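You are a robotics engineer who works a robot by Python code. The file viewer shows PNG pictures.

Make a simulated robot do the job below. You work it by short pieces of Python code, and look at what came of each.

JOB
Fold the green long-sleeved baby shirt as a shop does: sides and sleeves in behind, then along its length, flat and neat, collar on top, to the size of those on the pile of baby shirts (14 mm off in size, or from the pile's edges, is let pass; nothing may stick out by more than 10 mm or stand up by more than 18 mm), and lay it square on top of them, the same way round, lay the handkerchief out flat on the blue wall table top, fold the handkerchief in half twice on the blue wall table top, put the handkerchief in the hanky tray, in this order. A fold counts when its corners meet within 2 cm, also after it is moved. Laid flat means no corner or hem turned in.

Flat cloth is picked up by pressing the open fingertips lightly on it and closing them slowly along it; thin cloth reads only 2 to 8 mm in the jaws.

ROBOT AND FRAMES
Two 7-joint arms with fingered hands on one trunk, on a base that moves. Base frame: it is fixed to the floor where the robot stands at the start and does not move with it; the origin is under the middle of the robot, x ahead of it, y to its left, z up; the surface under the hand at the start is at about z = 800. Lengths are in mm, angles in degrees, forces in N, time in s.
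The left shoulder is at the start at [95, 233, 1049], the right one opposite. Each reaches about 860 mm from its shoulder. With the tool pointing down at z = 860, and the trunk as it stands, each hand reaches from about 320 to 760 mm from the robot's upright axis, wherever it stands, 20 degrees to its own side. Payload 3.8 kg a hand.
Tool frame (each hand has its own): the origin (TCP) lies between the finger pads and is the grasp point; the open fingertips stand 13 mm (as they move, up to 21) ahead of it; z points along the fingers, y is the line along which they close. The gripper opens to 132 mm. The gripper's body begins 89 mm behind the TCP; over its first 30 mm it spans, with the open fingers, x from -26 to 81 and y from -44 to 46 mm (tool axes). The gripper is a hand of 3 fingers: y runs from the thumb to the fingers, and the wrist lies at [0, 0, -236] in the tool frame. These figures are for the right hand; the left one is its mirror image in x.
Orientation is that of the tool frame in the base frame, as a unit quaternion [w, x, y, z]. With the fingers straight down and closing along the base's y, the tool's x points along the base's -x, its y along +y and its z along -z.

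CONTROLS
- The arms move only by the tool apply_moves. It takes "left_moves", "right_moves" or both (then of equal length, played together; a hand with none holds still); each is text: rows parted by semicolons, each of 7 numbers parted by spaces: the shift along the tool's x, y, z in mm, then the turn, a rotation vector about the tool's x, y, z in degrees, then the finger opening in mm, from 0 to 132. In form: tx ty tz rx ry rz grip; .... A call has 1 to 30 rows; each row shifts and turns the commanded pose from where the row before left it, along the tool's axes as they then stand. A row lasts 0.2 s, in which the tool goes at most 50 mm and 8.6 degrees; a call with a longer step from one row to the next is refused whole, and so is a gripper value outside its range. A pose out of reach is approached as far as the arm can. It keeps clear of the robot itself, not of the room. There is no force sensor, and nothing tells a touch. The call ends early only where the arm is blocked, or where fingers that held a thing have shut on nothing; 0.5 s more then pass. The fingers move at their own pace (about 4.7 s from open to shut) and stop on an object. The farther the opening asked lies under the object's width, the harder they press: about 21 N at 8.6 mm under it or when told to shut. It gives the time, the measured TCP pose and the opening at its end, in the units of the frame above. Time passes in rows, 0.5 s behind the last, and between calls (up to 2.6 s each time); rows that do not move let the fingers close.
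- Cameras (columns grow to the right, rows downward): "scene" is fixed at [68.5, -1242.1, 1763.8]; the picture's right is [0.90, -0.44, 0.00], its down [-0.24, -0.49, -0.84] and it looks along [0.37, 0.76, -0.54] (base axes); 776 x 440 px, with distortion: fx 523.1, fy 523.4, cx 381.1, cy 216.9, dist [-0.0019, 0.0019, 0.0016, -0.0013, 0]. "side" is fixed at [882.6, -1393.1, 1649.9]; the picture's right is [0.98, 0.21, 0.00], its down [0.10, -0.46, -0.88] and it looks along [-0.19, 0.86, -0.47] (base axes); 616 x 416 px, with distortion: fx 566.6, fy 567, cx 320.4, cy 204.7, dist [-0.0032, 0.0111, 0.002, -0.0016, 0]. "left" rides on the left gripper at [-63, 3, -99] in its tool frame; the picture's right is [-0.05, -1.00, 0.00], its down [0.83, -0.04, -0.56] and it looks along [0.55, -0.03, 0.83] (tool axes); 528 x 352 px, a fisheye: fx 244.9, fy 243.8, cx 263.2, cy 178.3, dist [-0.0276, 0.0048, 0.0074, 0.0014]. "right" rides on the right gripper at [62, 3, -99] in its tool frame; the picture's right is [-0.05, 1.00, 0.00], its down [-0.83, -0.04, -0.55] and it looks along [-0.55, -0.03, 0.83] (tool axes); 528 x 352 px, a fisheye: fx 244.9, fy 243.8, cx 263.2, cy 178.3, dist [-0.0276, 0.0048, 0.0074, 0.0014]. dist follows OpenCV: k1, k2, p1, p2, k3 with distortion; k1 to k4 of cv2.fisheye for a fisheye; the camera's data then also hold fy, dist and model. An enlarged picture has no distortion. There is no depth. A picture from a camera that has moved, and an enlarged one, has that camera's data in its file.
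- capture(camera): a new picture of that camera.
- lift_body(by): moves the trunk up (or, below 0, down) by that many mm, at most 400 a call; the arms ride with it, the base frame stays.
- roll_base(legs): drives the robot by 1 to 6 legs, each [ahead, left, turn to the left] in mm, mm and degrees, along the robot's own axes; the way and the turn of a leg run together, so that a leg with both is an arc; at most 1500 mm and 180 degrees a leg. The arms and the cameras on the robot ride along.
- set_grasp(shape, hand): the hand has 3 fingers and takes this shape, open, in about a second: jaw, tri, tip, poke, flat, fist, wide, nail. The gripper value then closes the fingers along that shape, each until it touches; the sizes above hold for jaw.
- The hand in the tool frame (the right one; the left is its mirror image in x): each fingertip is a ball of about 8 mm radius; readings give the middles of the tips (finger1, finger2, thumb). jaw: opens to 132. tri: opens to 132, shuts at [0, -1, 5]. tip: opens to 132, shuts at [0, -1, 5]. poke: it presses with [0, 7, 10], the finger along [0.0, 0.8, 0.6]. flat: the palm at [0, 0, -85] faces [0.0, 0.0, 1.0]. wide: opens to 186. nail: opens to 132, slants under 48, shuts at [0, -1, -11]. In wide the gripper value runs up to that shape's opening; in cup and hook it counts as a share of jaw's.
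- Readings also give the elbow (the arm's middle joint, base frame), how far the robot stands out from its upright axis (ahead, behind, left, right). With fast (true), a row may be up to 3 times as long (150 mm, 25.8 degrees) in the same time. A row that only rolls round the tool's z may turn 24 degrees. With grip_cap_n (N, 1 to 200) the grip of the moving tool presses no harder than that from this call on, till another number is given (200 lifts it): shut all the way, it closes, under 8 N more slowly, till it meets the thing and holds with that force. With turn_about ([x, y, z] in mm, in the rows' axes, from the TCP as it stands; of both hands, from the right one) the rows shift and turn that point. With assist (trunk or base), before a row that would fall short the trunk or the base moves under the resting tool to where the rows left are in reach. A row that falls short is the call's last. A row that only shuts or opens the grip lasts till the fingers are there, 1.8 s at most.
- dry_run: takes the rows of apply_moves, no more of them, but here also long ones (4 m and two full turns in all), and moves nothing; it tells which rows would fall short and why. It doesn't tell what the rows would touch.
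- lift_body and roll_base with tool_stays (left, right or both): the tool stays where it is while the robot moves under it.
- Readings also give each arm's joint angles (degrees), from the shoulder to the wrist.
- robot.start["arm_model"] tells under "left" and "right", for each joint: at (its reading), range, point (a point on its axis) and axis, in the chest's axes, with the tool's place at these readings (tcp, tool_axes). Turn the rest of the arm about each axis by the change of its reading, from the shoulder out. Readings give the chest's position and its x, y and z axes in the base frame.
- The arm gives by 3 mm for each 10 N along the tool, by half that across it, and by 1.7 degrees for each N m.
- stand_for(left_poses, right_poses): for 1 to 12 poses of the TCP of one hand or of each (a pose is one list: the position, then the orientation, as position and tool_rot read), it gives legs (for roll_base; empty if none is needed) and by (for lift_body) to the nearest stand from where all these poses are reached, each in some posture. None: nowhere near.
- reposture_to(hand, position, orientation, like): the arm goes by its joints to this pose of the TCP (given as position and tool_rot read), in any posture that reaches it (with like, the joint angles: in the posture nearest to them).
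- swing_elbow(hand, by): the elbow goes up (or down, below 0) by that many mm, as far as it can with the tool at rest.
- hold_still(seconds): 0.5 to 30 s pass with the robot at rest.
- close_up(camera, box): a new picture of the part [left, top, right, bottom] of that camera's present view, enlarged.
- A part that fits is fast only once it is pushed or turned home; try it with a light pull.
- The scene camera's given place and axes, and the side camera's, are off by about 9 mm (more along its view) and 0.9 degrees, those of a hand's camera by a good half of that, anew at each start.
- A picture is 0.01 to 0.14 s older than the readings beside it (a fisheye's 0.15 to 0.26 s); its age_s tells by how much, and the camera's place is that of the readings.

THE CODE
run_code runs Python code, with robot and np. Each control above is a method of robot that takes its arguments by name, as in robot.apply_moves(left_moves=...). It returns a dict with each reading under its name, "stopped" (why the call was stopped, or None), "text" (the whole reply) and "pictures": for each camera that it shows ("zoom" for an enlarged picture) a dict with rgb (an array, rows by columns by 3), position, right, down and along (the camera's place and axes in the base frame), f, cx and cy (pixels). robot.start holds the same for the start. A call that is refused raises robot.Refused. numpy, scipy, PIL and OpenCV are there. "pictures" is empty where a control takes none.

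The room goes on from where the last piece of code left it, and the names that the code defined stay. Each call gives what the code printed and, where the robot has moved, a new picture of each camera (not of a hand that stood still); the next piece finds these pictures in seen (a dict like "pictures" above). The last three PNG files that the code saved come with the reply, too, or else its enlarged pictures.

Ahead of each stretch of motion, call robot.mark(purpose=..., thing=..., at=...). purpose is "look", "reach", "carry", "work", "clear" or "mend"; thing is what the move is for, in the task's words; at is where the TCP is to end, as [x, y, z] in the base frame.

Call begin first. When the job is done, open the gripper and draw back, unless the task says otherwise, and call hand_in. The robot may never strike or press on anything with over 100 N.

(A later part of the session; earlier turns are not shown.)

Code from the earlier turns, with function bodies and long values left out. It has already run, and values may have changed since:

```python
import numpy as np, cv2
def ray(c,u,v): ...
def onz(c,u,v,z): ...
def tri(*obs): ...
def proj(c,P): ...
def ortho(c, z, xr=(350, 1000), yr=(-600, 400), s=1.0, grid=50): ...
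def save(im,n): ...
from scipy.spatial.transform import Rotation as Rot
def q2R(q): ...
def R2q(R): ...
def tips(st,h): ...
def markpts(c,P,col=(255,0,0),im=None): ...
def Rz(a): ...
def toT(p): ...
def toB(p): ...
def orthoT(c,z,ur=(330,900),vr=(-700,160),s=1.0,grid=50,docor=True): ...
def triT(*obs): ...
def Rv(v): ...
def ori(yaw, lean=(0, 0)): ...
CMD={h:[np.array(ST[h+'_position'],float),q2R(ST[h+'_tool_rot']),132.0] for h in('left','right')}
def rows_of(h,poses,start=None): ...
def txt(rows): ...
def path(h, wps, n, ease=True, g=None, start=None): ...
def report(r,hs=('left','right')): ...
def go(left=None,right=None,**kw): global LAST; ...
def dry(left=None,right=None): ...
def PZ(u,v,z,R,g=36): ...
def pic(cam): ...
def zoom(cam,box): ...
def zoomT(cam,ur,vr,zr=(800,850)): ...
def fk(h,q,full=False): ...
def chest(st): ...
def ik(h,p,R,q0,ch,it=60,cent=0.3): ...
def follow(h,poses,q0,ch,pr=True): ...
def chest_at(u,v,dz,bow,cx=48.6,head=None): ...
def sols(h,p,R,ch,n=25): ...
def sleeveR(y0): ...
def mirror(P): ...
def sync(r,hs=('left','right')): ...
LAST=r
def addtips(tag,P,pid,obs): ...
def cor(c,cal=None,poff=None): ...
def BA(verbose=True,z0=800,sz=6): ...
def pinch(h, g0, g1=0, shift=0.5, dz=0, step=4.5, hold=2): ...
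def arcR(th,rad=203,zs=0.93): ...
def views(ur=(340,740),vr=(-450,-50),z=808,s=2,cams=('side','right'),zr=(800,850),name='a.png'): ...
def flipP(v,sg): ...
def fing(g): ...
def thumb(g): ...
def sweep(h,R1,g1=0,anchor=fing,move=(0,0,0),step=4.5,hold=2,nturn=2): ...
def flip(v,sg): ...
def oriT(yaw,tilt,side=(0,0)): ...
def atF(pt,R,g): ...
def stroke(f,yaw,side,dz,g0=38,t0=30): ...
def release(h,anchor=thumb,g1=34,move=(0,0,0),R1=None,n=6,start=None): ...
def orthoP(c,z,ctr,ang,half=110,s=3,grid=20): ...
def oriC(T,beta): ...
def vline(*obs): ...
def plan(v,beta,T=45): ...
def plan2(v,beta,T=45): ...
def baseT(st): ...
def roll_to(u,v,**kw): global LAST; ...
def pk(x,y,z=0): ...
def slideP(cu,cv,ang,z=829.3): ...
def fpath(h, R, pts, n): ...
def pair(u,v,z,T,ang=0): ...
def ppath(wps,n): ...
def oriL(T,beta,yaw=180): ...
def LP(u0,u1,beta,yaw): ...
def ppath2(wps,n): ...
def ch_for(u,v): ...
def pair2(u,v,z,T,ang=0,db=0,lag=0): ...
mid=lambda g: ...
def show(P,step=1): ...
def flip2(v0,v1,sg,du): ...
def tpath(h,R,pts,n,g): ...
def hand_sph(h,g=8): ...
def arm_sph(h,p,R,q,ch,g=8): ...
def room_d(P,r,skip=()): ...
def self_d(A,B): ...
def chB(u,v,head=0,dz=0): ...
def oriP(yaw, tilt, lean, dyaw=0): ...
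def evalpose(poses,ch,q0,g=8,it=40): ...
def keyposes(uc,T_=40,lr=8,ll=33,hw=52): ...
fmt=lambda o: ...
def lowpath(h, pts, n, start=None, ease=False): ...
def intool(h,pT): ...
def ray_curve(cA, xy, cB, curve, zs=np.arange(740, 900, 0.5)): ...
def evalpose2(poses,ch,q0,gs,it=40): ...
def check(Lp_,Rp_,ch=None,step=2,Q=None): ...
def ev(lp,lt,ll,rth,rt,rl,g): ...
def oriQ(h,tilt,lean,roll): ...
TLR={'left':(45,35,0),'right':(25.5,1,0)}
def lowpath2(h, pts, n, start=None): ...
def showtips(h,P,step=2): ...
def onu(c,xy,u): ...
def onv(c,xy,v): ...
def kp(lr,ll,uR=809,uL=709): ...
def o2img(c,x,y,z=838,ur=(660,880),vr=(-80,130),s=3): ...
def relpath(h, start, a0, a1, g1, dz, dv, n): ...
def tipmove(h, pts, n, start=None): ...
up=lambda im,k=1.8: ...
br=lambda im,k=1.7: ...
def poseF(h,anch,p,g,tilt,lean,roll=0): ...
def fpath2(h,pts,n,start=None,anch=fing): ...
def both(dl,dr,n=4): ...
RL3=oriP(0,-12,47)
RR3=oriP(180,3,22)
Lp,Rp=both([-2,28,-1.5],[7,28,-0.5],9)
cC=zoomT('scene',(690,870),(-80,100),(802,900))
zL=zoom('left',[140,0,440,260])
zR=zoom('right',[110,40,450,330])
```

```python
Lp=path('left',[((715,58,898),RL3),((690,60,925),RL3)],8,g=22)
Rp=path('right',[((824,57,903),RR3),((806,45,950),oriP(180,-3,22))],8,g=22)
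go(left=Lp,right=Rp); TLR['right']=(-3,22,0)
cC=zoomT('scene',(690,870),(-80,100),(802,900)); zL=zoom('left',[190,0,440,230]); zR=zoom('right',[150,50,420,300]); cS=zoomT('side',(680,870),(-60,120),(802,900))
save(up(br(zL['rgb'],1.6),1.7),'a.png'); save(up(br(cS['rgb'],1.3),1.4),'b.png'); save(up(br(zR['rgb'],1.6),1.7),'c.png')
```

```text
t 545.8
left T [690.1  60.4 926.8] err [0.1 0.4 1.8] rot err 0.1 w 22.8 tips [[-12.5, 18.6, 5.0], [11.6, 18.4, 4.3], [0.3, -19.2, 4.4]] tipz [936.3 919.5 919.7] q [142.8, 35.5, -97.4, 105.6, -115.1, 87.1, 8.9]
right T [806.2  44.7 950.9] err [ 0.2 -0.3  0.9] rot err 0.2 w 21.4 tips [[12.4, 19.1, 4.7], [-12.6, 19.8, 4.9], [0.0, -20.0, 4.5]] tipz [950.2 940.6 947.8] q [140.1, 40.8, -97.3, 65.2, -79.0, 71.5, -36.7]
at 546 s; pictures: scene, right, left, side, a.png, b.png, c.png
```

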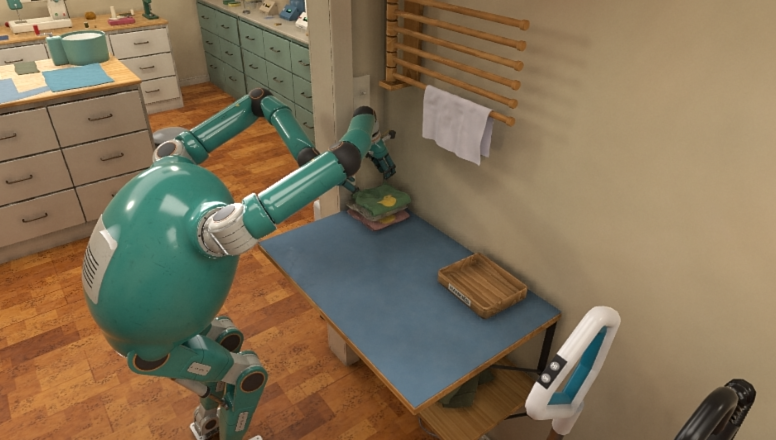

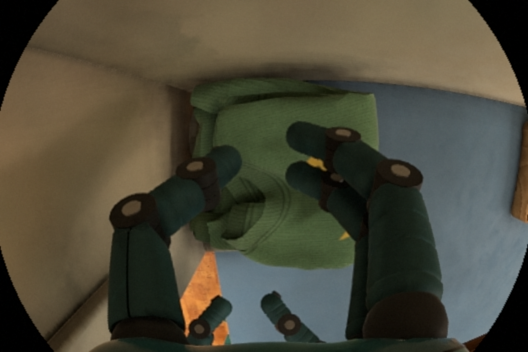

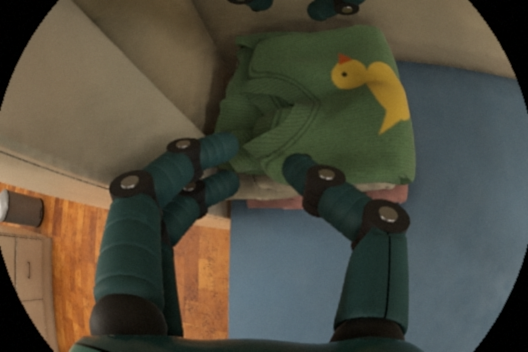

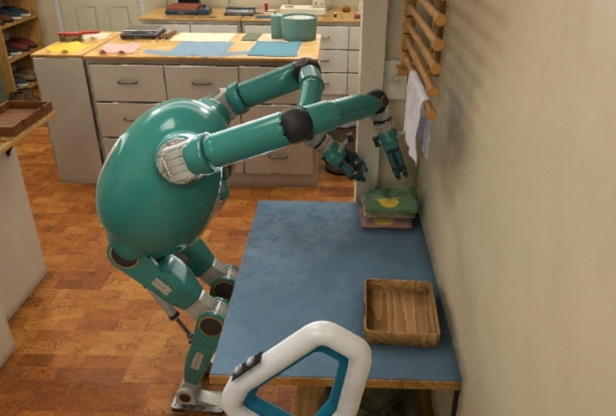

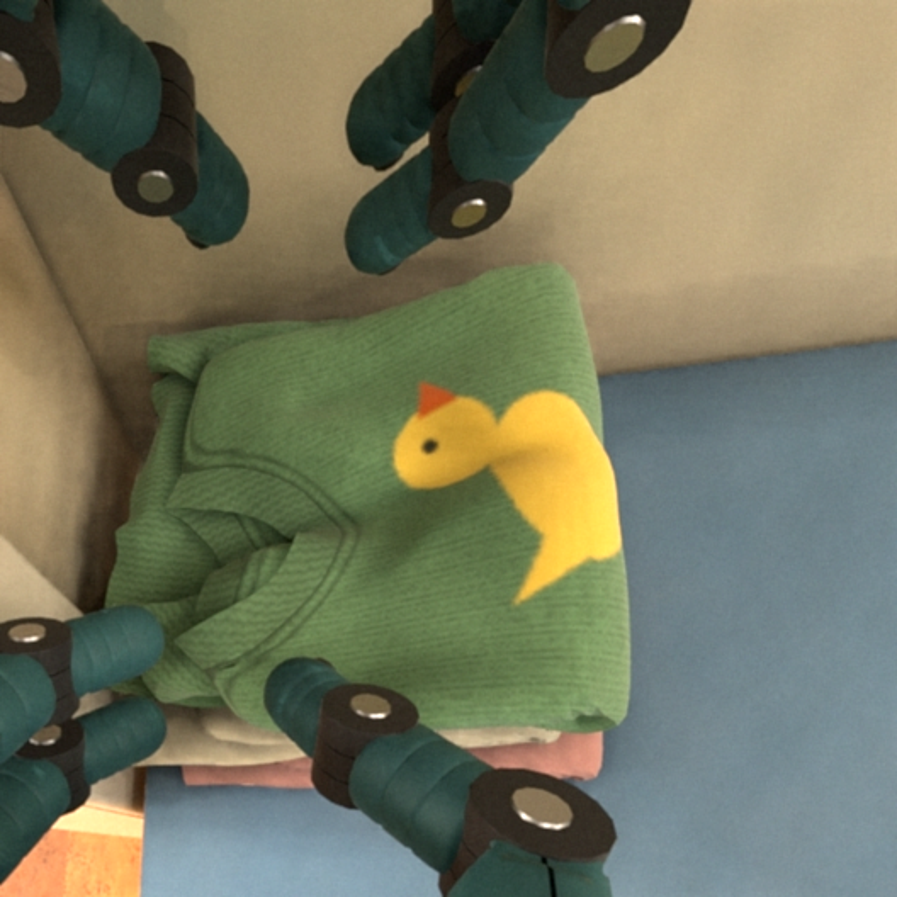

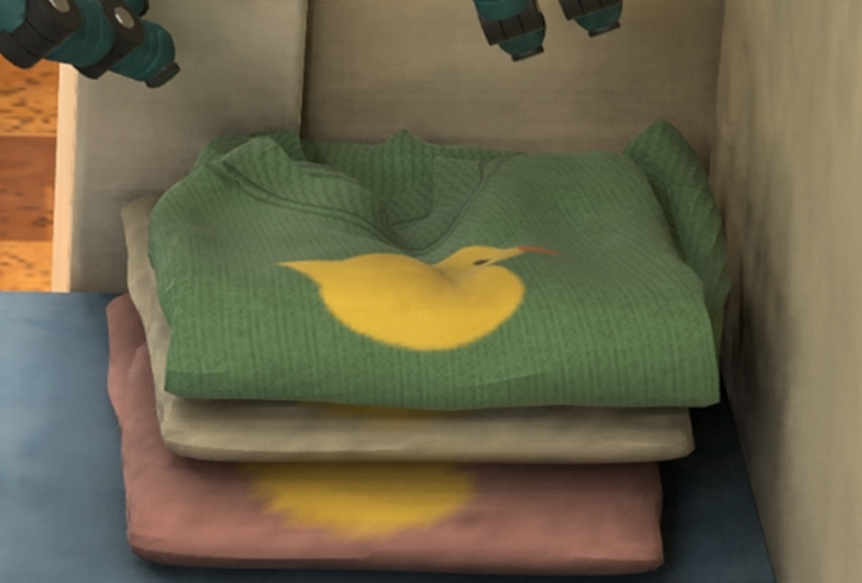

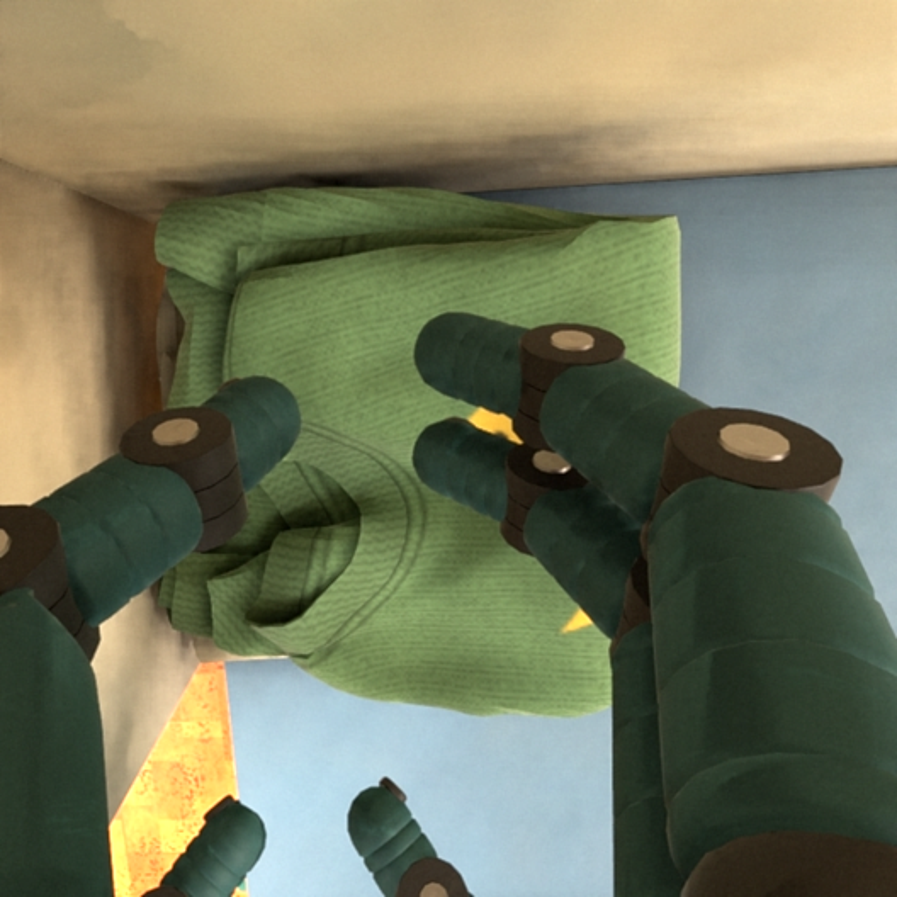

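```python
k=1.7;ks=1.4
P_={'far hem corner':((150,345),(157,232),(660,121)),'near collar tip':((176,648),(249,622),(221,158)),'near collar base':((215,680),(290,657),None),'far collar tip':((167,508),None,(434,158)),'mid hem tip':((115,535),None,(402,130)),
'near cuff':((200,597),(208,578),None),'near flap':(None,(160,603),(212,136)),'tail':((514,603),(560,631),(278,264)),'eye':((430,446),None,(484,262)),'neck front':((293,541),(360,520),None),'fold far':(None,(678,217),(720,400)),'fold near':((622,722),None,(165,388))}
for nm,(a,b,c) in P_.items():
    obs=[]
    if a: obs.append((zL,a[0]/k,a[1]/k))
    if b: obs.append((zR,b[0]/k,b[1]/k))
    if c: obs.append((cS,c[0]/ks,c[1]/ks))
    print(nm,triT(*obs))
a=orthoT(zR,864,(665,885),(-70,145),3); b=orthoT(zL,864,(665,885),(-70,145),3)
save(br(np.hstack([a,b]),1.6),'a.png'); save(br(cC['rgb'],1.3),'b.png')
print(toT(zR['position']),toT(zL['position']))
```

```text
far hem corner (array([854.9, 106.8, 870.1]), [3.5, 2.8, 1.2])
near collar tip (array([723.2,  90. , 864.9]), [4.1, 2.9, 3.8])
near collar base (array([713.1,  75. , 870.5]), [2.8, 2.8])
far collar tip (array([784.4,  94.9, 862.4]), [0.7, 0.7])
mid hem tip (array([775.8, 115.4, 861.5]), [1.2, 1.2])
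near cuff (array([744.2,  90.3, 873.7]), [12.4, 12.4])
near flap (array([721.4, 133.2, 848.8]), [2.3, 2.3])
tail (array([729.4, -14.2, 882.3]), [2.0, 2.7, 1.3])
eye (array([790.9,   2.1, 874.6]), [0.5, 0.5])
neck front (array([762.2,  49. , 869.5]), [2.0, 2.0])
fold far (array([854.1, -49.9, 859. ]), [0.7, 0.7])
fold near (array([698.8, -50.5, 859.6]), [1.4, 1.4])
[ 827.3   35.  1065.9] [ 660.4   39.7 1038.2]
at 546 s; pictures: a.png, b.png
```

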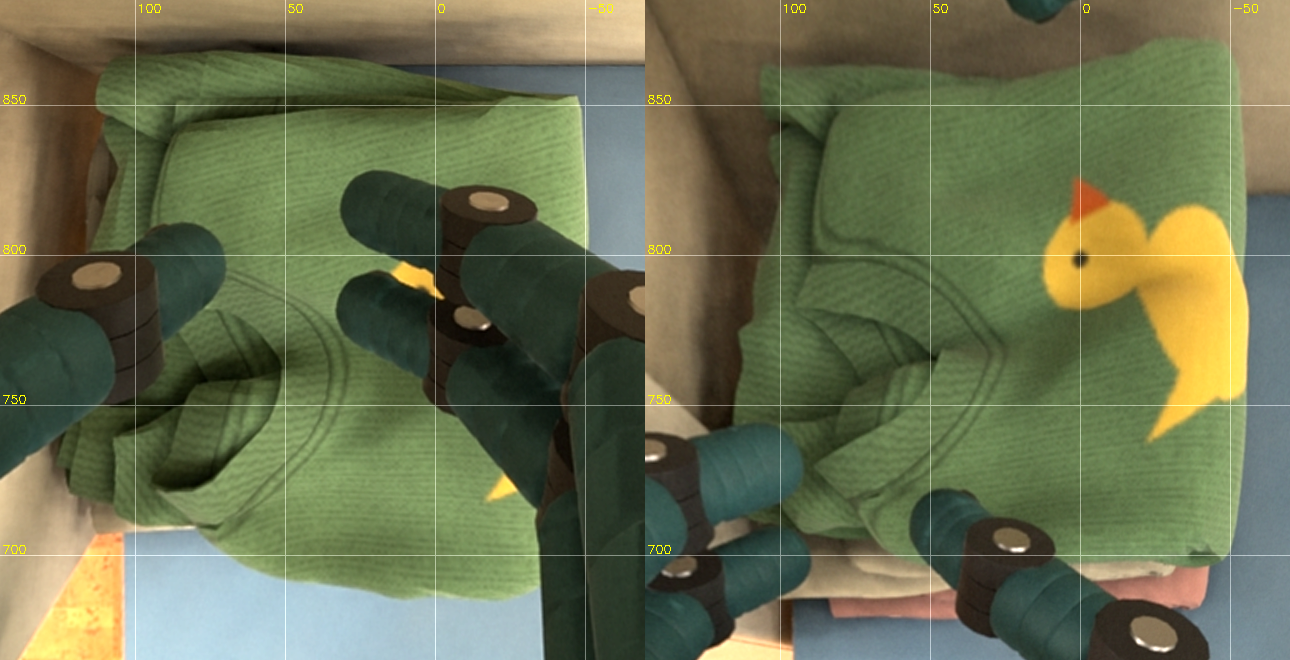

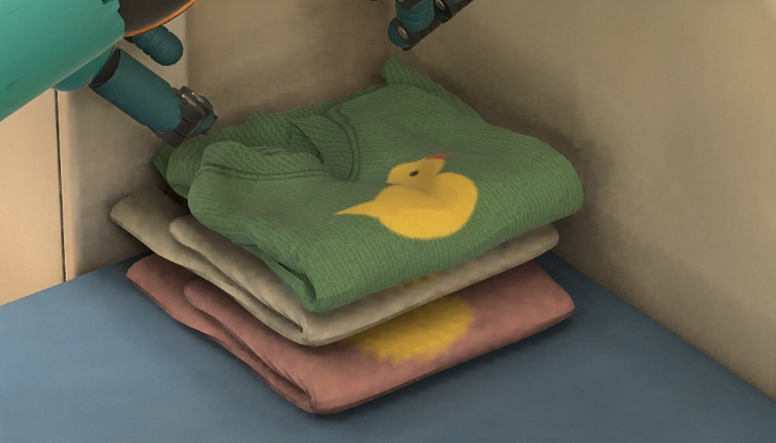

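```python
def frontpath(h,pts,n,start=None):
    return fpath2(h,pts,n,start=start,anch=(thumb if h=='left' else fing))
TLR['left']=(-12,47,0); TLR['right']=(-3,22,0)
La=frontpath('left',[(722,36,895,21,-12,41,0),(722,36,866,21,-12,41,0)],8)
Ra=frontpath('right',[(813,49,905,21,-2,18,0),(813,49,873.5,21,-2,18,0)],8)
Lb=frontpath('left',[(722,47,868,0,-12,41,0)],6,start=(La[-1],(-12,41,0))); Lb+=[Lb[-1]]*2
Rb=frontpath('right',[(813,59,873.5,0,-2,18,0)],6,start=(Ra[-1],(-2,18,0))); Rb+=[Rb[-1]]*2
Lc=frontpath('left',[(721,50,886,0,-16,41,0),(719,68,888,0,-20,41,0),(719,63,872,0,-20,41,0)],12,start=(Lb[-1],(-12,41,0)))
Rc=frontpath('right',[(813,62,892,0,-10,18,0),(814,81,893,0,-18,18,0),(814,76,878,0,-18,18,0)],12,start=(Rb[-1],(-2,18,0)))
Ld=frontpath('left',[(719,63,873,20,-20,41,0),(712,60,915,22,-20,41,0)],9,start=(Lc[-1],(-20,41,0)))
Rd=frontpath('right',[(814,76,879,18,-20,18,0),(810,70,920,20,-20,18,0)],9,start=(Rc[-1],(-18,18,0)))
showtips('left',La[-1:]+Lb[-1:]+Lc[-1:]+Ld[3:4],1); showtips('right',Ra[-1:]+Rb[-1:]+Rc[-1:]+Rd[3:4],1)
check(La+Lb+Lc+Ld,Ra+Rb+Rc+Rd,step=4)
```

```text
[713.  75. 866.] [732.  72. 881.] [722.  36. 866.] 21
[713.  74. 865.] [732.  70. 880.] [722.  47. 868.] 8
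[710.  90. 873.] [729.  84. 887.] [719.  63. 872.] 8
[710. 101. 877.] [729.  95. 892.] [719.  63. 873.] 20
[710. 101. 877.] [729.  95. 892.] [719.  63. 873.] 20
[824.  49. 877.] [802.  49. 870.] [813.  87. 876.] 21
[824.  59. 877.] [802.  59. 870.] [813.  84. 875.] 8
[825.  75. 882.] [803.  77. 874.] [814. 100. 887.] 8
[825.  75. 882.] [803.  77. 875.] [814. 109. 892.] 18
[825.  75. 882.] [803.  77. 875.] [814. 109. 892.] 18
3 {'left': (0.0, 31, 'casing', 26), 'right': (0.0, 34, 'back', 15), 'self': 14} [139, 33, -96, 95, -112, 84, 1] [136, 34, -94, 55, -80, 75, -40]
7 {'left': (0.0, 32, 'pile', 10), 'right': (0.0, 38, 'pile', 14), 'self': 16} [136, 32, -98, 95, -114, 83, 3] [132, 33, -93, 57, -83, 72, -38]
11 {'left': (0.0, 32, 'pile', 8), 'right': (0.0, 39, 'pile', 14), 'self': 16} [136, 32, -98, 95, -115, 83, 3] [131, 33, -91, 57, -85, 73, -38]
15 {'left': (0.0, 32, 'pile', 9), 'right': (0.0, 40, 'pile', 14), 'self': 16} [136, 33, -98, 96, -115, 83, 3] [130, 33, -90, 57, -86, 74, -38]
19 {'left': (0.0, 29, 'casing', 25), 'right': (0.0, 41, 'back', 14), 'self': 14} [139, 32, -98, 94, -112, 86, 0] [129, 37, -85, 60, -84, 72, -38]
23 {'left': (0.0, 27, 'casing', 10), 'right': (0.0, 44, 'leftwall', 8), 'self': 15} [140, 33, -100, 96, -111, 88, -2] [126, 39, -81, 62, -83, 67, -37]
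27 {'left': (0.0, 28, 'casing', 15), 'right': (0.0, 45, 'leftwall', 13), 'self': 15} [139, 31, -100, 95, -112, 87, -1] [125, 40, -81, 63, -84, 66, -37]
31 {'left': (0.0, 28, 'casing', 7), 'right': (0.0, 46, 'leftwall', 8), 'self': 14} [139, 32, -101, 96, -112, 87, -1] [124, 40, -79, 64, -84, 65, -37]
35 {'left': (0.0, 26, 'casing', 7), 'right': (0.0, 44, 'leftwall', 10), 'self': 16} [141, 33, -99, 97, -110, 89, -2] [126, 41, -78, 64, -83, 68, -37]
36 {'left': (0.0, 26, 'casing', 9), 'right': (0.0, 43, 'leftwall', 12), 'self': 17} [142, 34, -98, 97, -109, 89, -3] [127, 41, -77, 63, -82, 69, -37]
at 546 s; pictures: none, as the robot has not moved
```

```python
print(len(La),len(Ra),len(Lb),len(Rb),len(Lc),len(Rc),len(Ld),len(Rd))
for nm,P in [('La',La),('Lb',Lb),('Lc',Lc),('Ld',Ld)]:
    print(nm); showtips('left',P,max(1,len(P)-1))
for nm,P in [('Ra',Ra),('Rb',Rb),('Rc',Rc),('Rd',Rd)]:
    print(nm); showtips('right',P,max(1,len(P)-1))
```

```text
8 8 8 8 12 12 9 9
La
[695.  79. 913.] [712.  76. 930.] [703.  39. 914.] 22
[713.  75. 866.] [732.  72. 881.] [722.  36. 866.] 21
[713.  75. 866.] [732.  72. 881.] [722.  36. 866.] 21
Lb
[713.  74. 865.] [732.  70. 881.] [722.  38. 866.] 18
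[713.  74. 865.] [732.  70. 880.] [722.  47. 868.] 8
[713.  74. 865.] [732.  70. 880.] [722.  47. 868.] 8
Lc
[713.  74. 872.] [731.  70. 887.] [722.  47. 874.] 8
[710.  90. 873.] [729.  84. 887.] [719.  63. 872.] 8
[710.  90. 873.] [729.  84. 887.] [719.  63. 872.] 8
Ld
[710.  90. 873.] [729.  84. 888.] [719.  63. 872.] 8
[703. 100. 920.] [722.  94. 935.] [712.  60. 915.] 22
[703. 100. 920.] [722.  94. 935.] [712.  60. 915.] 22
Ra
[821.  33. 941.] [798.  34. 932.] [809.  72. 939.] 22
[824.  49. 877.] [802.  49. 870.] [813.  87. 876.] 21
[824.  49. 877.] [802.  49. 870.] [813.  87. 876.] 21
Rb
[824.  51. 877.] [802.  51. 870.] [813.  85. 875.] 18
[824.  59. 877.] [802.  59. 870.] [813.  84. 875.] 8
[824.  59. 877.] [802.  59. 870.] [813.  84. 875.] 8
Rc
[824.  59. 883.] [802.  59. 876.] [813.  84. 882.] 8
[825.  75. 882.] [803.  77. 874.] [814. 100. 887.] 8
[825.  75. 882.] [803.  77. 874.] [814. 100. 887.] 8
Rd
[825.  75. 882.] [803.  77. 875.] [814. 100. 887.] 8
[821.  69. 923.] [799.  71. 917.] [810. 105. 933.] 20
[821.  69. 923.] [799.  71. 917.] [810. 105. 933.] 20
at 546 s; pictures: none, as the robot has not moved
```

```python
r=dry(La+Lb+Lc,Ra+Rb+Rc)
cs=views(ur=(650,890),vr=(-90,150),z=868,s=3,cams=('scene','side'),zr=(800,900),name='a.png')
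cl=pic('left'); cr=pic('right')
save(np.hstack([up(cl['rgb'],2),up(cr['rgb'],2)]),'b.png')
save(np.hstack([cs['scene']['rgb']]),'c.png')
```

```text
every row is in reach
left fingertips at the last pose, as now bent (base frame): [[700.0, 223.0, 891.0], [681.0, 225.0, 876.0], [696.0, 188.0, 871.0]]
right fingertips at the last pose, as now bent (base frame): [[799.0, 220.0, 880.0], [776.0, 218.0, 873.0], [781.0, 255.0, 889.0]]
at 546 s; pictures: scene, side, a.png, c.png
```

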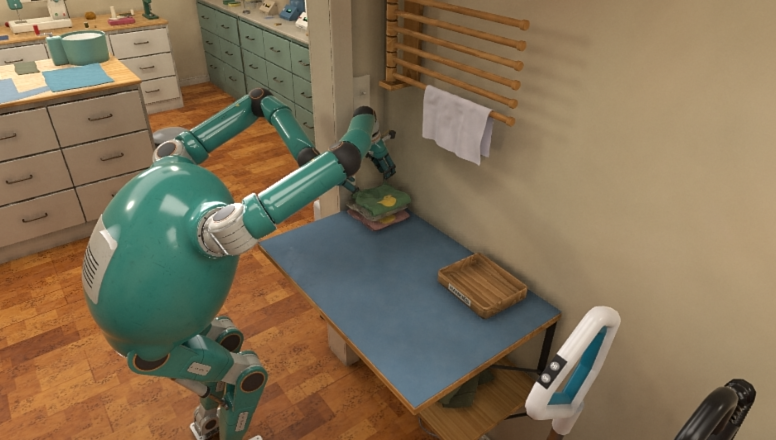

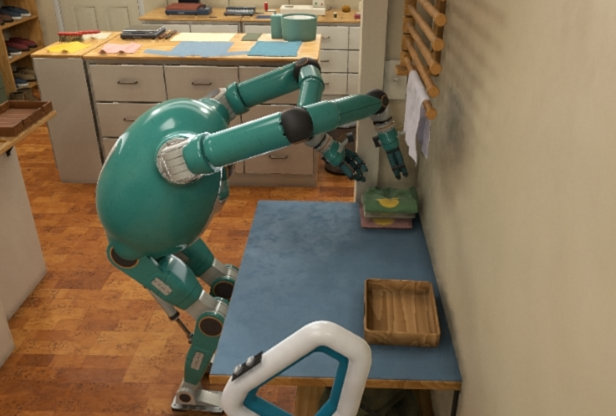

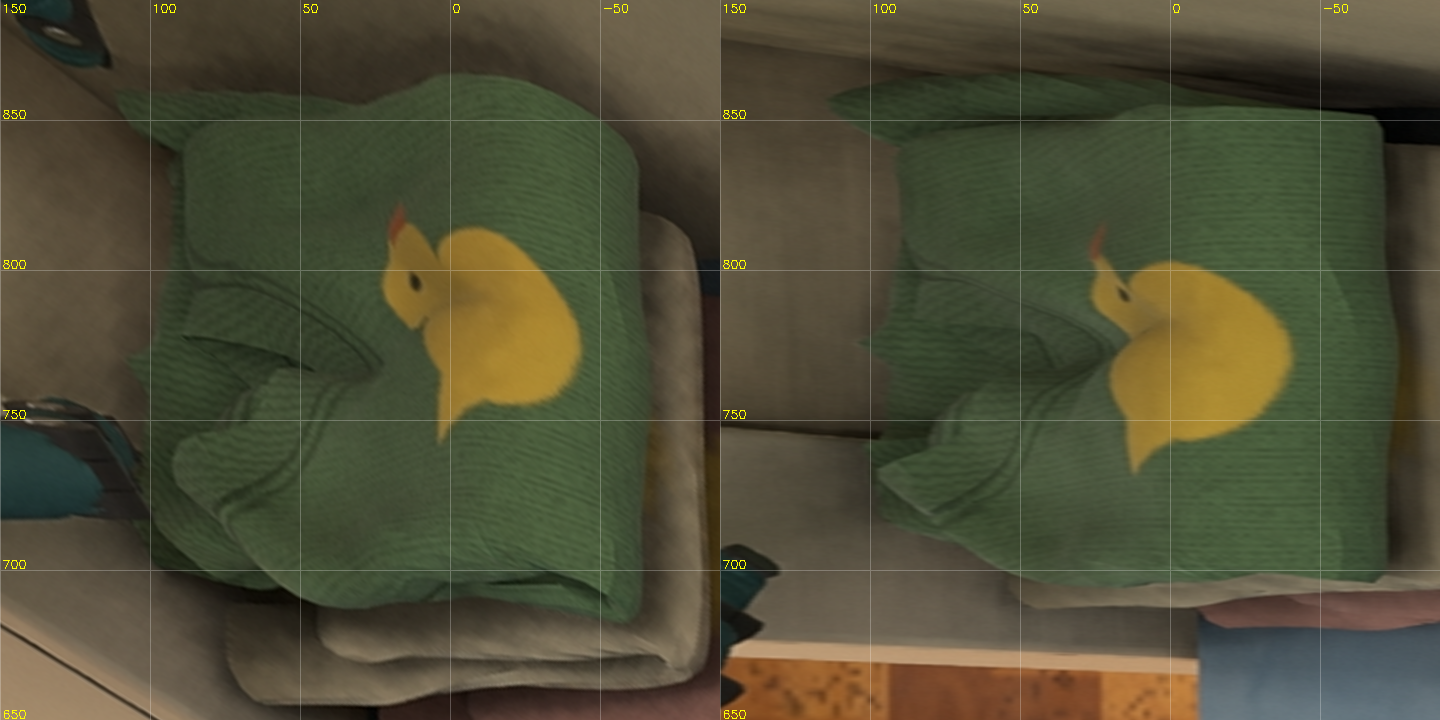

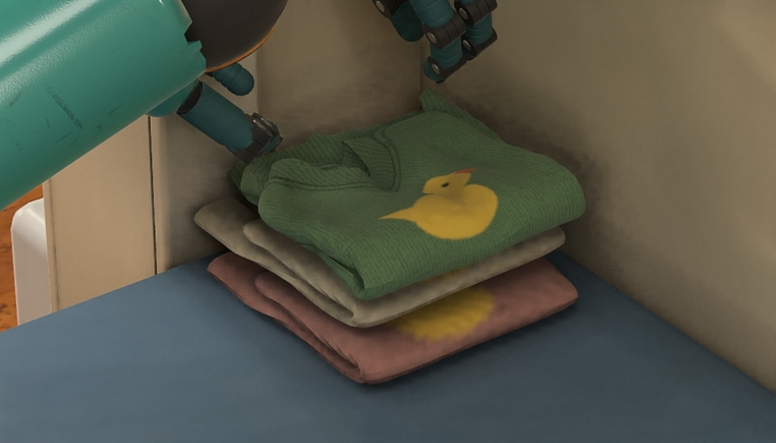

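View b.png

```text
The path b.png is not an absolute path, it should start with `/`. Maybe you meant /b.png?
```

```python
cl=pic('left'); cr=pic('right')
save(np.hstack([up(br(cl['rgb'],1.3),2),up(br(cr['rgb'],1.3),2)]),'b.png')
```

```text
at 546 s; pictures: none, as the robot has not moved
```

```python
save(np.hstack([up(br(cl['rgb'],1.31),2),up(br(cr['rgb'],1.31),2)]),'b2.png')
import os; print(os.getcwd())
```

```text
/workdir/runs/start0
at 546 s; pictures: none, as the robot has not moved
```

View /workdir/runs/start0/b2.png

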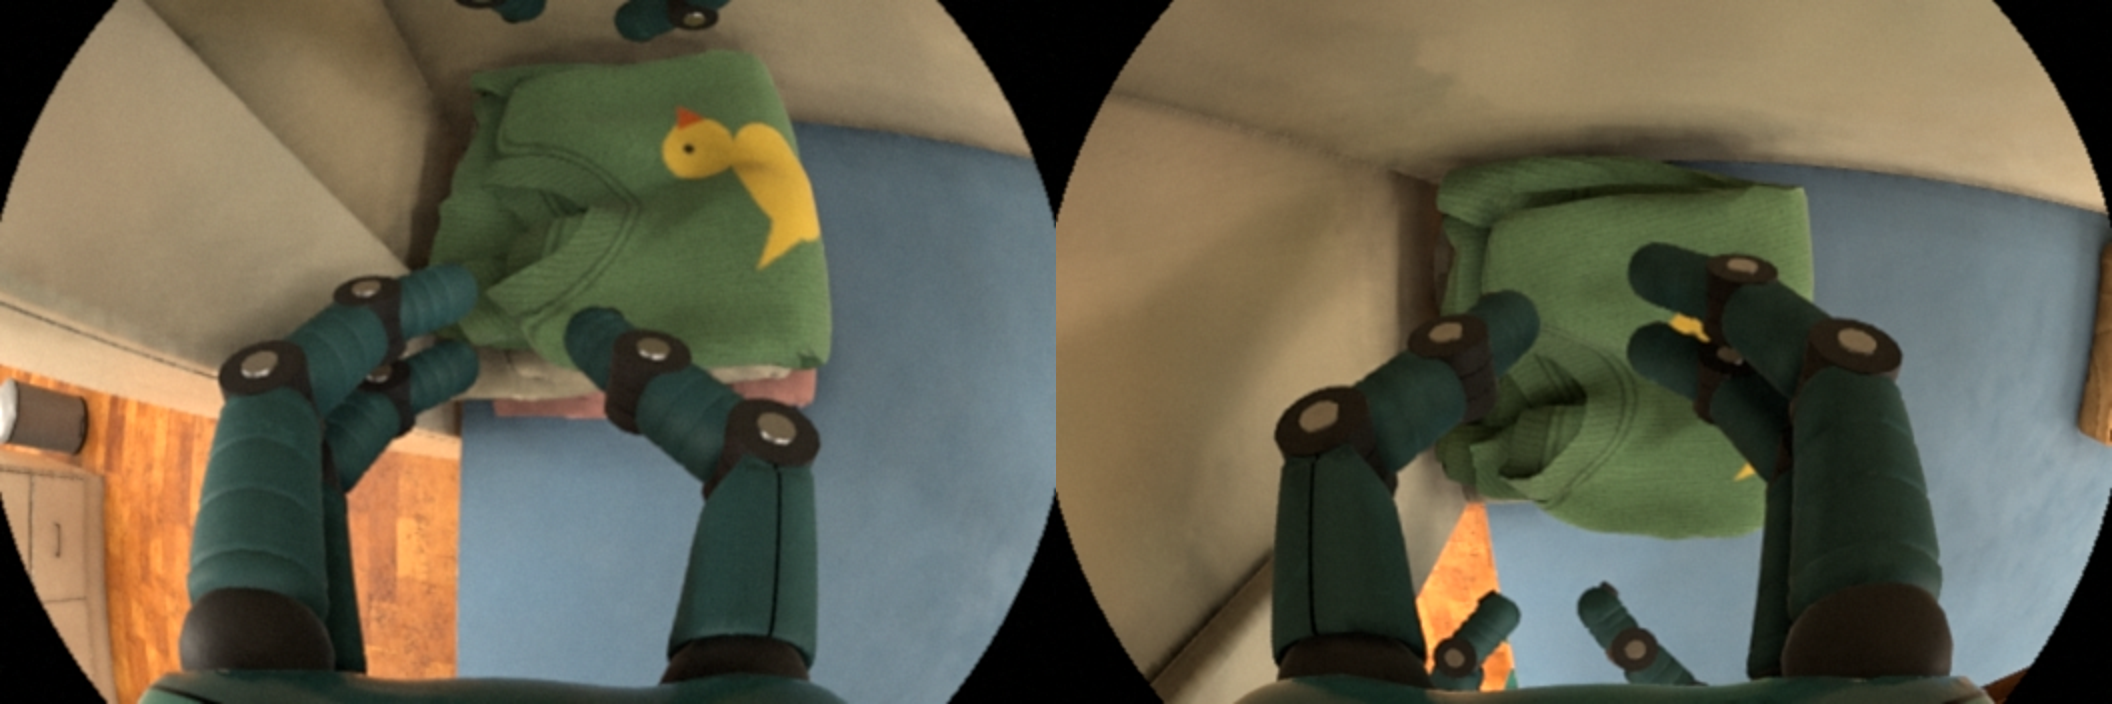

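```python
robot.mark(purpose='reach',thing='shoulders of the green baby shirt',at=[float(x) for x in La[-1][0]])
go(left=La,right=Ra,grip_cap_n=12)
robot.mark(purpose='work',thing='green baby shirt: even up the length fold',at=[float(x) for x in Lc[-1][0]])
go(left=Lb,right=Rb,grip_cap_n=12)
print(tips(LAST,'left'),tips(LAST,'right'))
c1=zoomT('scene',(670,880),(-70,140),(810,920)); c2=zoomT('side',(670,880),(-70,140),(810,920))
save(c1['rgb'],'a.png'); save(c2['rgb'],'c.png')
```

```text
t 547.9
left T [719.7  54.2 875.3] err [ 0.4 -0.2  2.1] rot err 0.5 w 21.8 tips [[-12.5, 17.7, 4.4], [11.5, 18.0, 4.7], [-0.1, -18.6, 3.5]] tipz [883.7 868.1 869. ] q [137.3, 32.2, -99.2, 95.4, -114.0, 81.5, 3.8]
right T [812.1  67.8 880.4] err [0.6 0.1 1.5] rot err 0.3 w 21.4 tips [[12.4, 19.1, 4.7], [-12.6, 19.8, 4.9], [0.0, -20.0, 4.5]] tipz [879.2 871.1 876.8] q [133.9, 33.3, -97.9, 57.6, -79.2, 69.9, -38.1]
t 550.2
left T [720.   59.1 875.6] err [ 0.7 -0.   1.8] rot err 0.4 w 4.8 tips [[-11.8, 4.1, 1.3], [11.2, 5.9, 4.5], [0.0, -4.8, 0.8]] tipz [883.1 866.3 874. ] q [137.4, 33.0, -99.2, 96.1, -114.0, 81.4, 3.6]
right T [812.1  70.7 878.9] err [ 0.6 -0.4  0.2] rot err 0.3 w 1.2 tips [[11.7, 3.9, 3.7], [-12.7, 3.9, 3.6], [0.1, -2.9, 0.8]] tipz [878.9 871.4 878.3] q [133.8, 32.8, -97.9, 57.1, -79.2, 69.9, -38.1]
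[[705.9 194.9 883.1]
 [690.  197.5 866.3]
 [698.1 186.2 874. ]] [[798.  217.4 878.9]
 [775.1 213.4 871.4]
 [785.  221.9 878.3]]
at 550 s; pictures: scene, right, left, side, a.png, c.png
```

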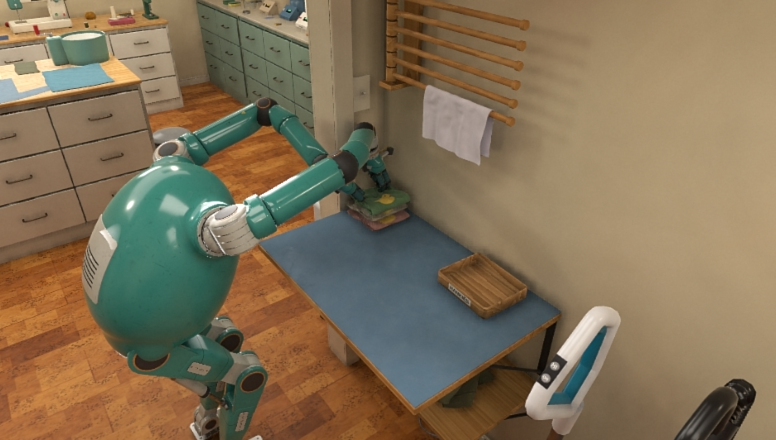

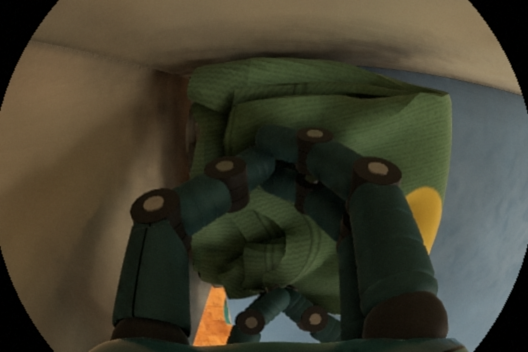

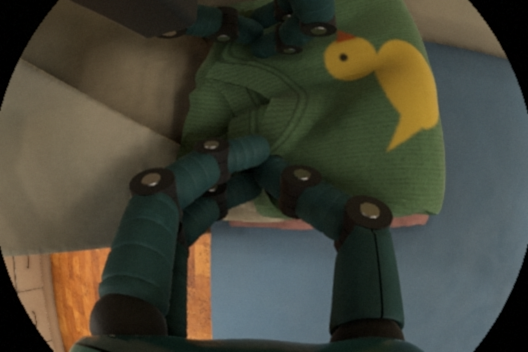

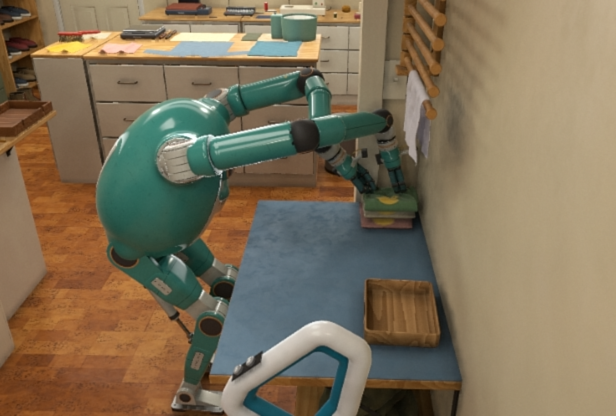

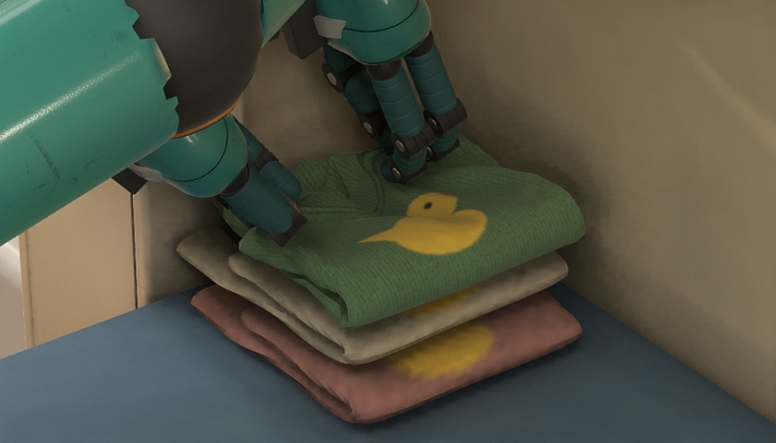

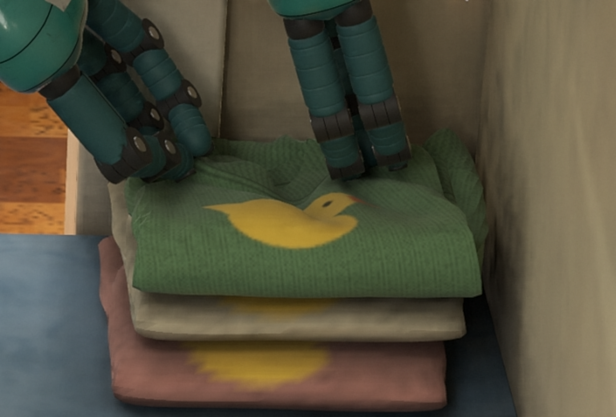

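```python
print(LAST['time'], LAST['left_opening'] if 'left_opening' in LAST else [k for k in LAST])
a=zoom('right',[170,60,400,230]); b=zoom('left',[160,80,390,250])
save(br(a['rgb'],1.6),'a.png'); save(br(b['rgb'],1.6),'c.png')
```

```text
550.2 ['stopped', 'text', 'time', 'left_position', 'left_tool_rot', 'left_gripper_width', 'left_shape', 'left_fingertips', 'left_joint angles', 'left_elbow', 'right_position', 'right_tool_rot', 'right_gripper_width', 'right_shape', 'right_fingertips', 'right_joint angles', 'right_elbow', "left joints allow a turn about the tool's z of", "right joints allow a turn about the tool's z of", 'trunk travel left (down, up)', 'robot x, y, heading', 'stands out', 'chest position', 'chest axes', 'pictures']
at 553 s; pictures: a.png, c.png
```

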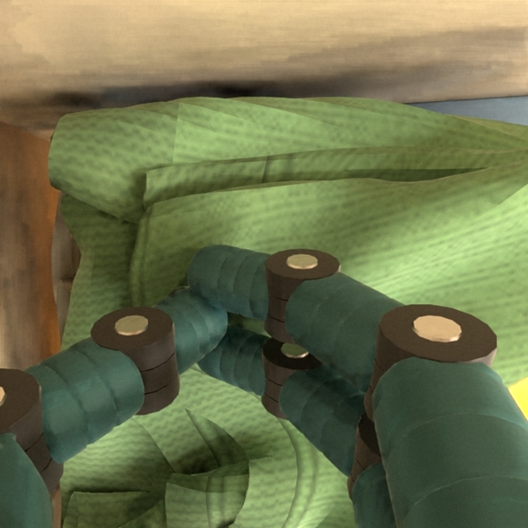

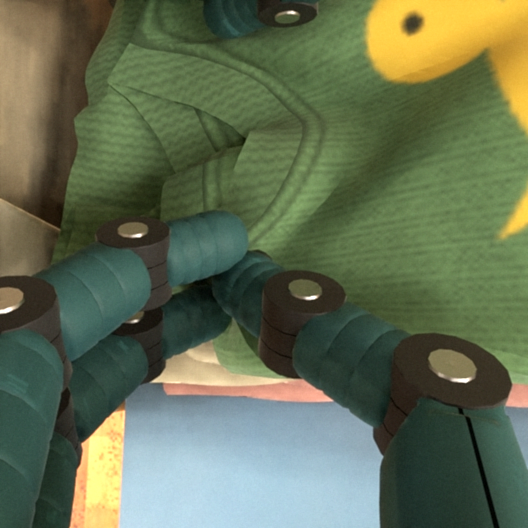

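```python
from scipy.optimize import least_squares
def getTLR(h,R=None):
    R=CMD[h][1] if R is None else R
    f=lambda x: Rot.from_matrix(oriQ(h,*x).T@R).as_rotvec()
    r=least_squares(f,[0,20,0]); return tuple(np.round(r.x,1)), r.cost
for h in('left','right'): print(h,getTLR(h), CMD[h][2])
TLR['left']=getTLR('left')[0]; TLR['right']=getTLR('right')[0]
print(getTLR('right',Rc[-1][1]),getTLR('left',Lc[-1][1]))
t,l,r_=TLR['right']
R1=lowpath2('right',[(813,85,880,12,t,l,0),(813,85,878,22,t,l,0),(813,84,868,22,t,l,0)],7)
R1+= [R1[-1]]
showtips('right',R1,2)
R2=lowpath2('right',[(813,82,867,8,t,l,0),(813,82,867,0,t,l,0)],6,start=(R1[-1],(t,l,0))); R2+=[R2[-1]]*2
showtips('right',R2,2)
check([tuple(CMD['left'])],R1+R2,step=4)
```

```text
left ((np.float64(-12.0), np.float64(41.0), np.float64(0.0)), np.float64(2.2612480552799612e-23)) 0.0
right ((np.float64(-2.0), np.float64(18.0), np.float64(0.0)), np.float64(2.2593103121309255e-15)) 0.0
((np.float64(-18.0), np.float64(18.0), np.float64(-0.0)), np.float64(5.877132010412434e-24)) ((np.float64(-20.0), np.float64(41.0), np.float64(0.0)), np.float64(1.0240890875005604e-18))
[825.  59. 880.] [802.  59. 872.] [813.  85. 878.] 8
[825.  56. 882.] [802.  56. 875.] [813.  85. 880.] 12
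[825.  47. 881.] [802.  47. 873.] [813.  85. 879.] 21
[825.  45. 870.] [802.  45. 862.] [813.  84. 868.] 22
[825.  45. 870.] [802.  45. 862.] [813.  84. 868.] 22
[825.  47. 869.] [802.  48. 862.] [813.  83. 868.] 18
[825.  54. 869.] [802.  54. 862.] [813.  82. 867.] 11
[825.  57. 869.] [802.  57. 862.] [813.  82. 867.] 8
[825.  57. 869.] [802.  57. 862.] [813.  82. 867.] 8
[825.  57. 869.] [802.  57. 862.] [813.  82. 867.] 8
3 {'left': (0.0, 33, 'pile', 9), 'right': (0.0, 37, 'back', 14), 'self': 16} [137, 33, -99, 96, -114, 82, 4] [133, 33, -95, 57, -81, 72, -38]
7 {'left': (0.0, 33, 'pile', 9), 'right': (0.0, 39, 'pile', 6), 'self': 12} [136, 33, -98, 96, -115, 82, 4] [131, 34, -93, 58, -84, 72, -38]
11 {'left': (0.0, 32, 'pile', 9), 'right': (0.0, 40, 'pile', 6), 'self': 13} [136, 33, -98, 96, -115, 83, 3] [130, 33, -91, 57, -85, 73, -37]
15 {'left': (0.0, 32, 'pile', 9), 'right': (0.0, 41, 'pile', 6), 'self': 13} [136, 33, -98, 96, -115, 83, 3] [129, 33, -90, 57, -86, 73, -37]
at 553 s; pictures: none, as the robot has not moved
```

```python
R1=lowpath2('right',[(813,85,880,12,t,l,0),(813,85,878,22,t,l,0),(813,84,869,22,t,l,0)],7); R1+= [R1[-1]]
R2=lowpath2('right',[(813,82,868,8,t,l,0),(813,82,868,0,t,l,0)],6,start=(R1[-1],(t,l,0))); R2+=[R2[-1]]*2
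robot.mark(purpose='mend',thing='far shoulder of the green baby shirt: pinch again, lower',at=[float(x) for x in R2[-1][0]])
go(right=R1+R2,grip_cap_n=12)
a=zoom('right',[170,60,400,230]); c2=zoomT('side',(670,880),(-70,140),(810,920))
save(br(a['rgb'],1.6),'a.png'); save(c2['rgb'],'c.png')
```

```text
t 556.5
right T [812.3  68.  872.1] err [ 0.6 -0.9  0.6] rot err 0.3 w 1.9 tips [[12.2, 3.3, 2.7], [-12.7, 3.9, 3.6], [0.1, -2.9, 0.8]] tipz [873.2 864.6 871.5] q [134.0, 32.9, -99.6, 57.6, -78.2, 68.5, -38.0]
at 556 s; pictures: scene, right, left, side, a.png, c.png
```

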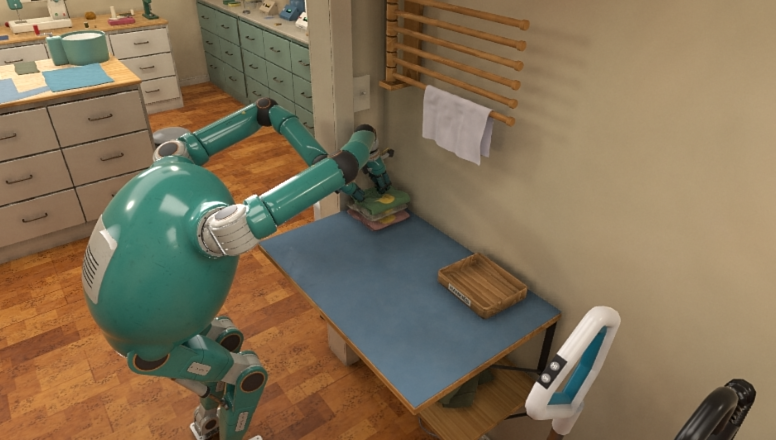

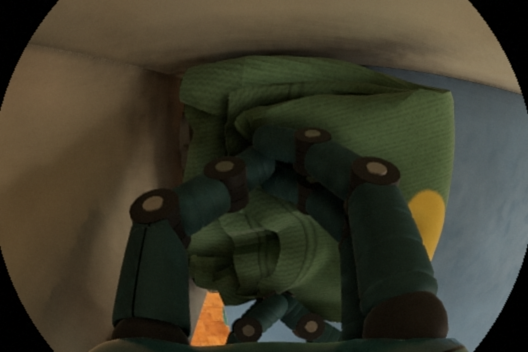

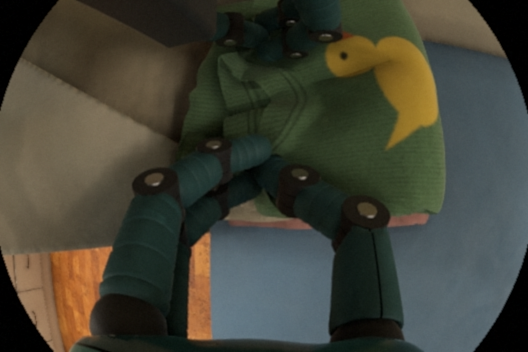

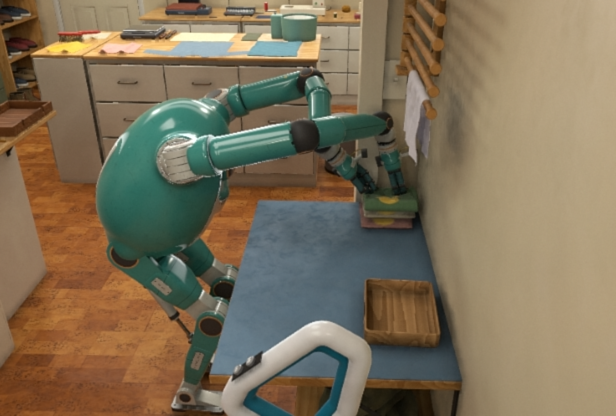

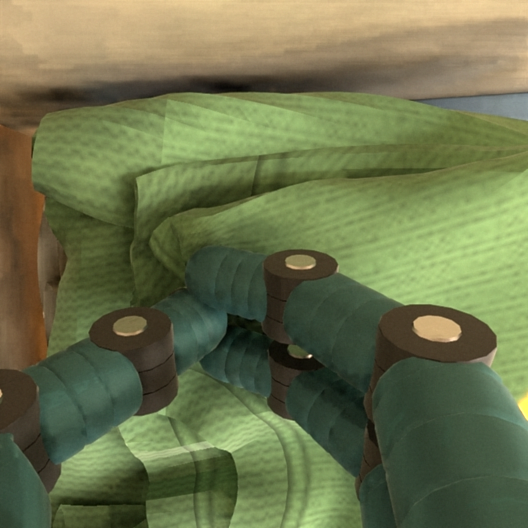

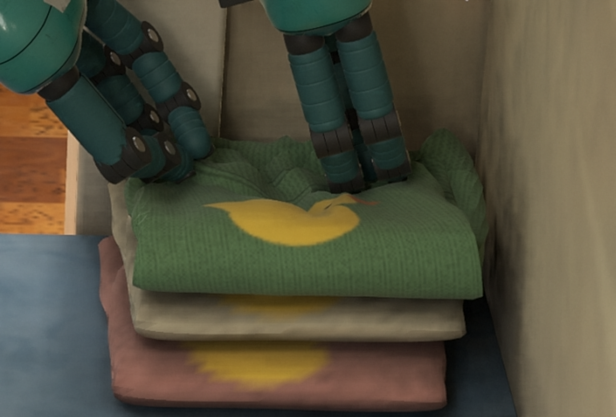

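```python
def anc(h,a):
    p,R,g=CMD[h]; return toT(p+R@a(max(g,8)))
fl=anc('left',fing); fr=anc('right',fing); print(fl,fr)
Lc=fpath2('left',[(fl[0]-1,fl[1]+8,fl[2]+3,0,-15,41,0),(fl[0]-3,fl[1]+19,fl[2]+4,0,-20,41,0)],10)
Rc=fpath2('right',[(fr[0],fr[1]+9,fr[2]+0.5,0,-8,18,0),(fr[0]+1,fr[1]+21,fr[2]+0.5,0,-15,18,0)],10)
Lc+=[Lc[-1]]; Rc+=[Rc[-1]]
showtips('left',Lc,5); showtips('right',Rc,5)
check(Lc,Rc,step=5)
r=dry(Lc,Rc)
```

```text
[722.5  71.9 872.7] [813.2  56.7 866.4]
[713.  76. 866.] [731.  72. 881.] [722.  49. 869.] 8
[712.  86. 869.] [730.  81. 884.] [720.  59. 870.] 8
[710.  94. 869.] [729.  88. 884.] [719.  67. 869.] 8
[710.  94. 869.] [729.  88. 884.] [719.  67. 869.] 8
[825.  58. 870.] [802.  59. 863.] [813.  84. 869.] 8
[825.  68. 871.] [802.  69. 863.] [813.  93. 872.] 8
[826.  77. 870.] [803.  79. 863.] [814. 102. 874.] 8
[826.  77. 870.] [803.  79. 863.] [814. 102. 874.] 8
4 {'left': (0.0, 31, 'pile', 12), 'right': (0.0, 39, 'pile', 7), 'self': 11} [138, 32, -100, 96, -113, 84, 2] [131, 36, -94, 60, -79, 66, -37]
9 {'left': (0.0, 28, 'casing', 11), 'right': (0.0, 42, 'pile', 7), 'self': 13} [138, 32, -101, 96, -113, 87, 0] [128, 38, -90, 62, -79, 63, -37]
10 {'left': (0.0, 28, 'casing', 11), 'right': (0.0, 43, 'pile', 7), 'self': 13} [138, 32, -101, 96, -113, 87, 0] [127, 38, -88, 62, -81, 64, -37]
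every row is in reach
left fingertips at the last pose, as now bent (base frame): [[701.0, 212.0, 883.0], [682.0, 217.0, 869.0], [692.0, 205.0, 874.0]]
right fingertips at the last pose, as now bent (base frame): [[796.0, 237.0, 875.0], [773.0, 233.0, 867.0], [783.0, 240.0, 875.0]]
at 559 s; pictures: scene, side
```

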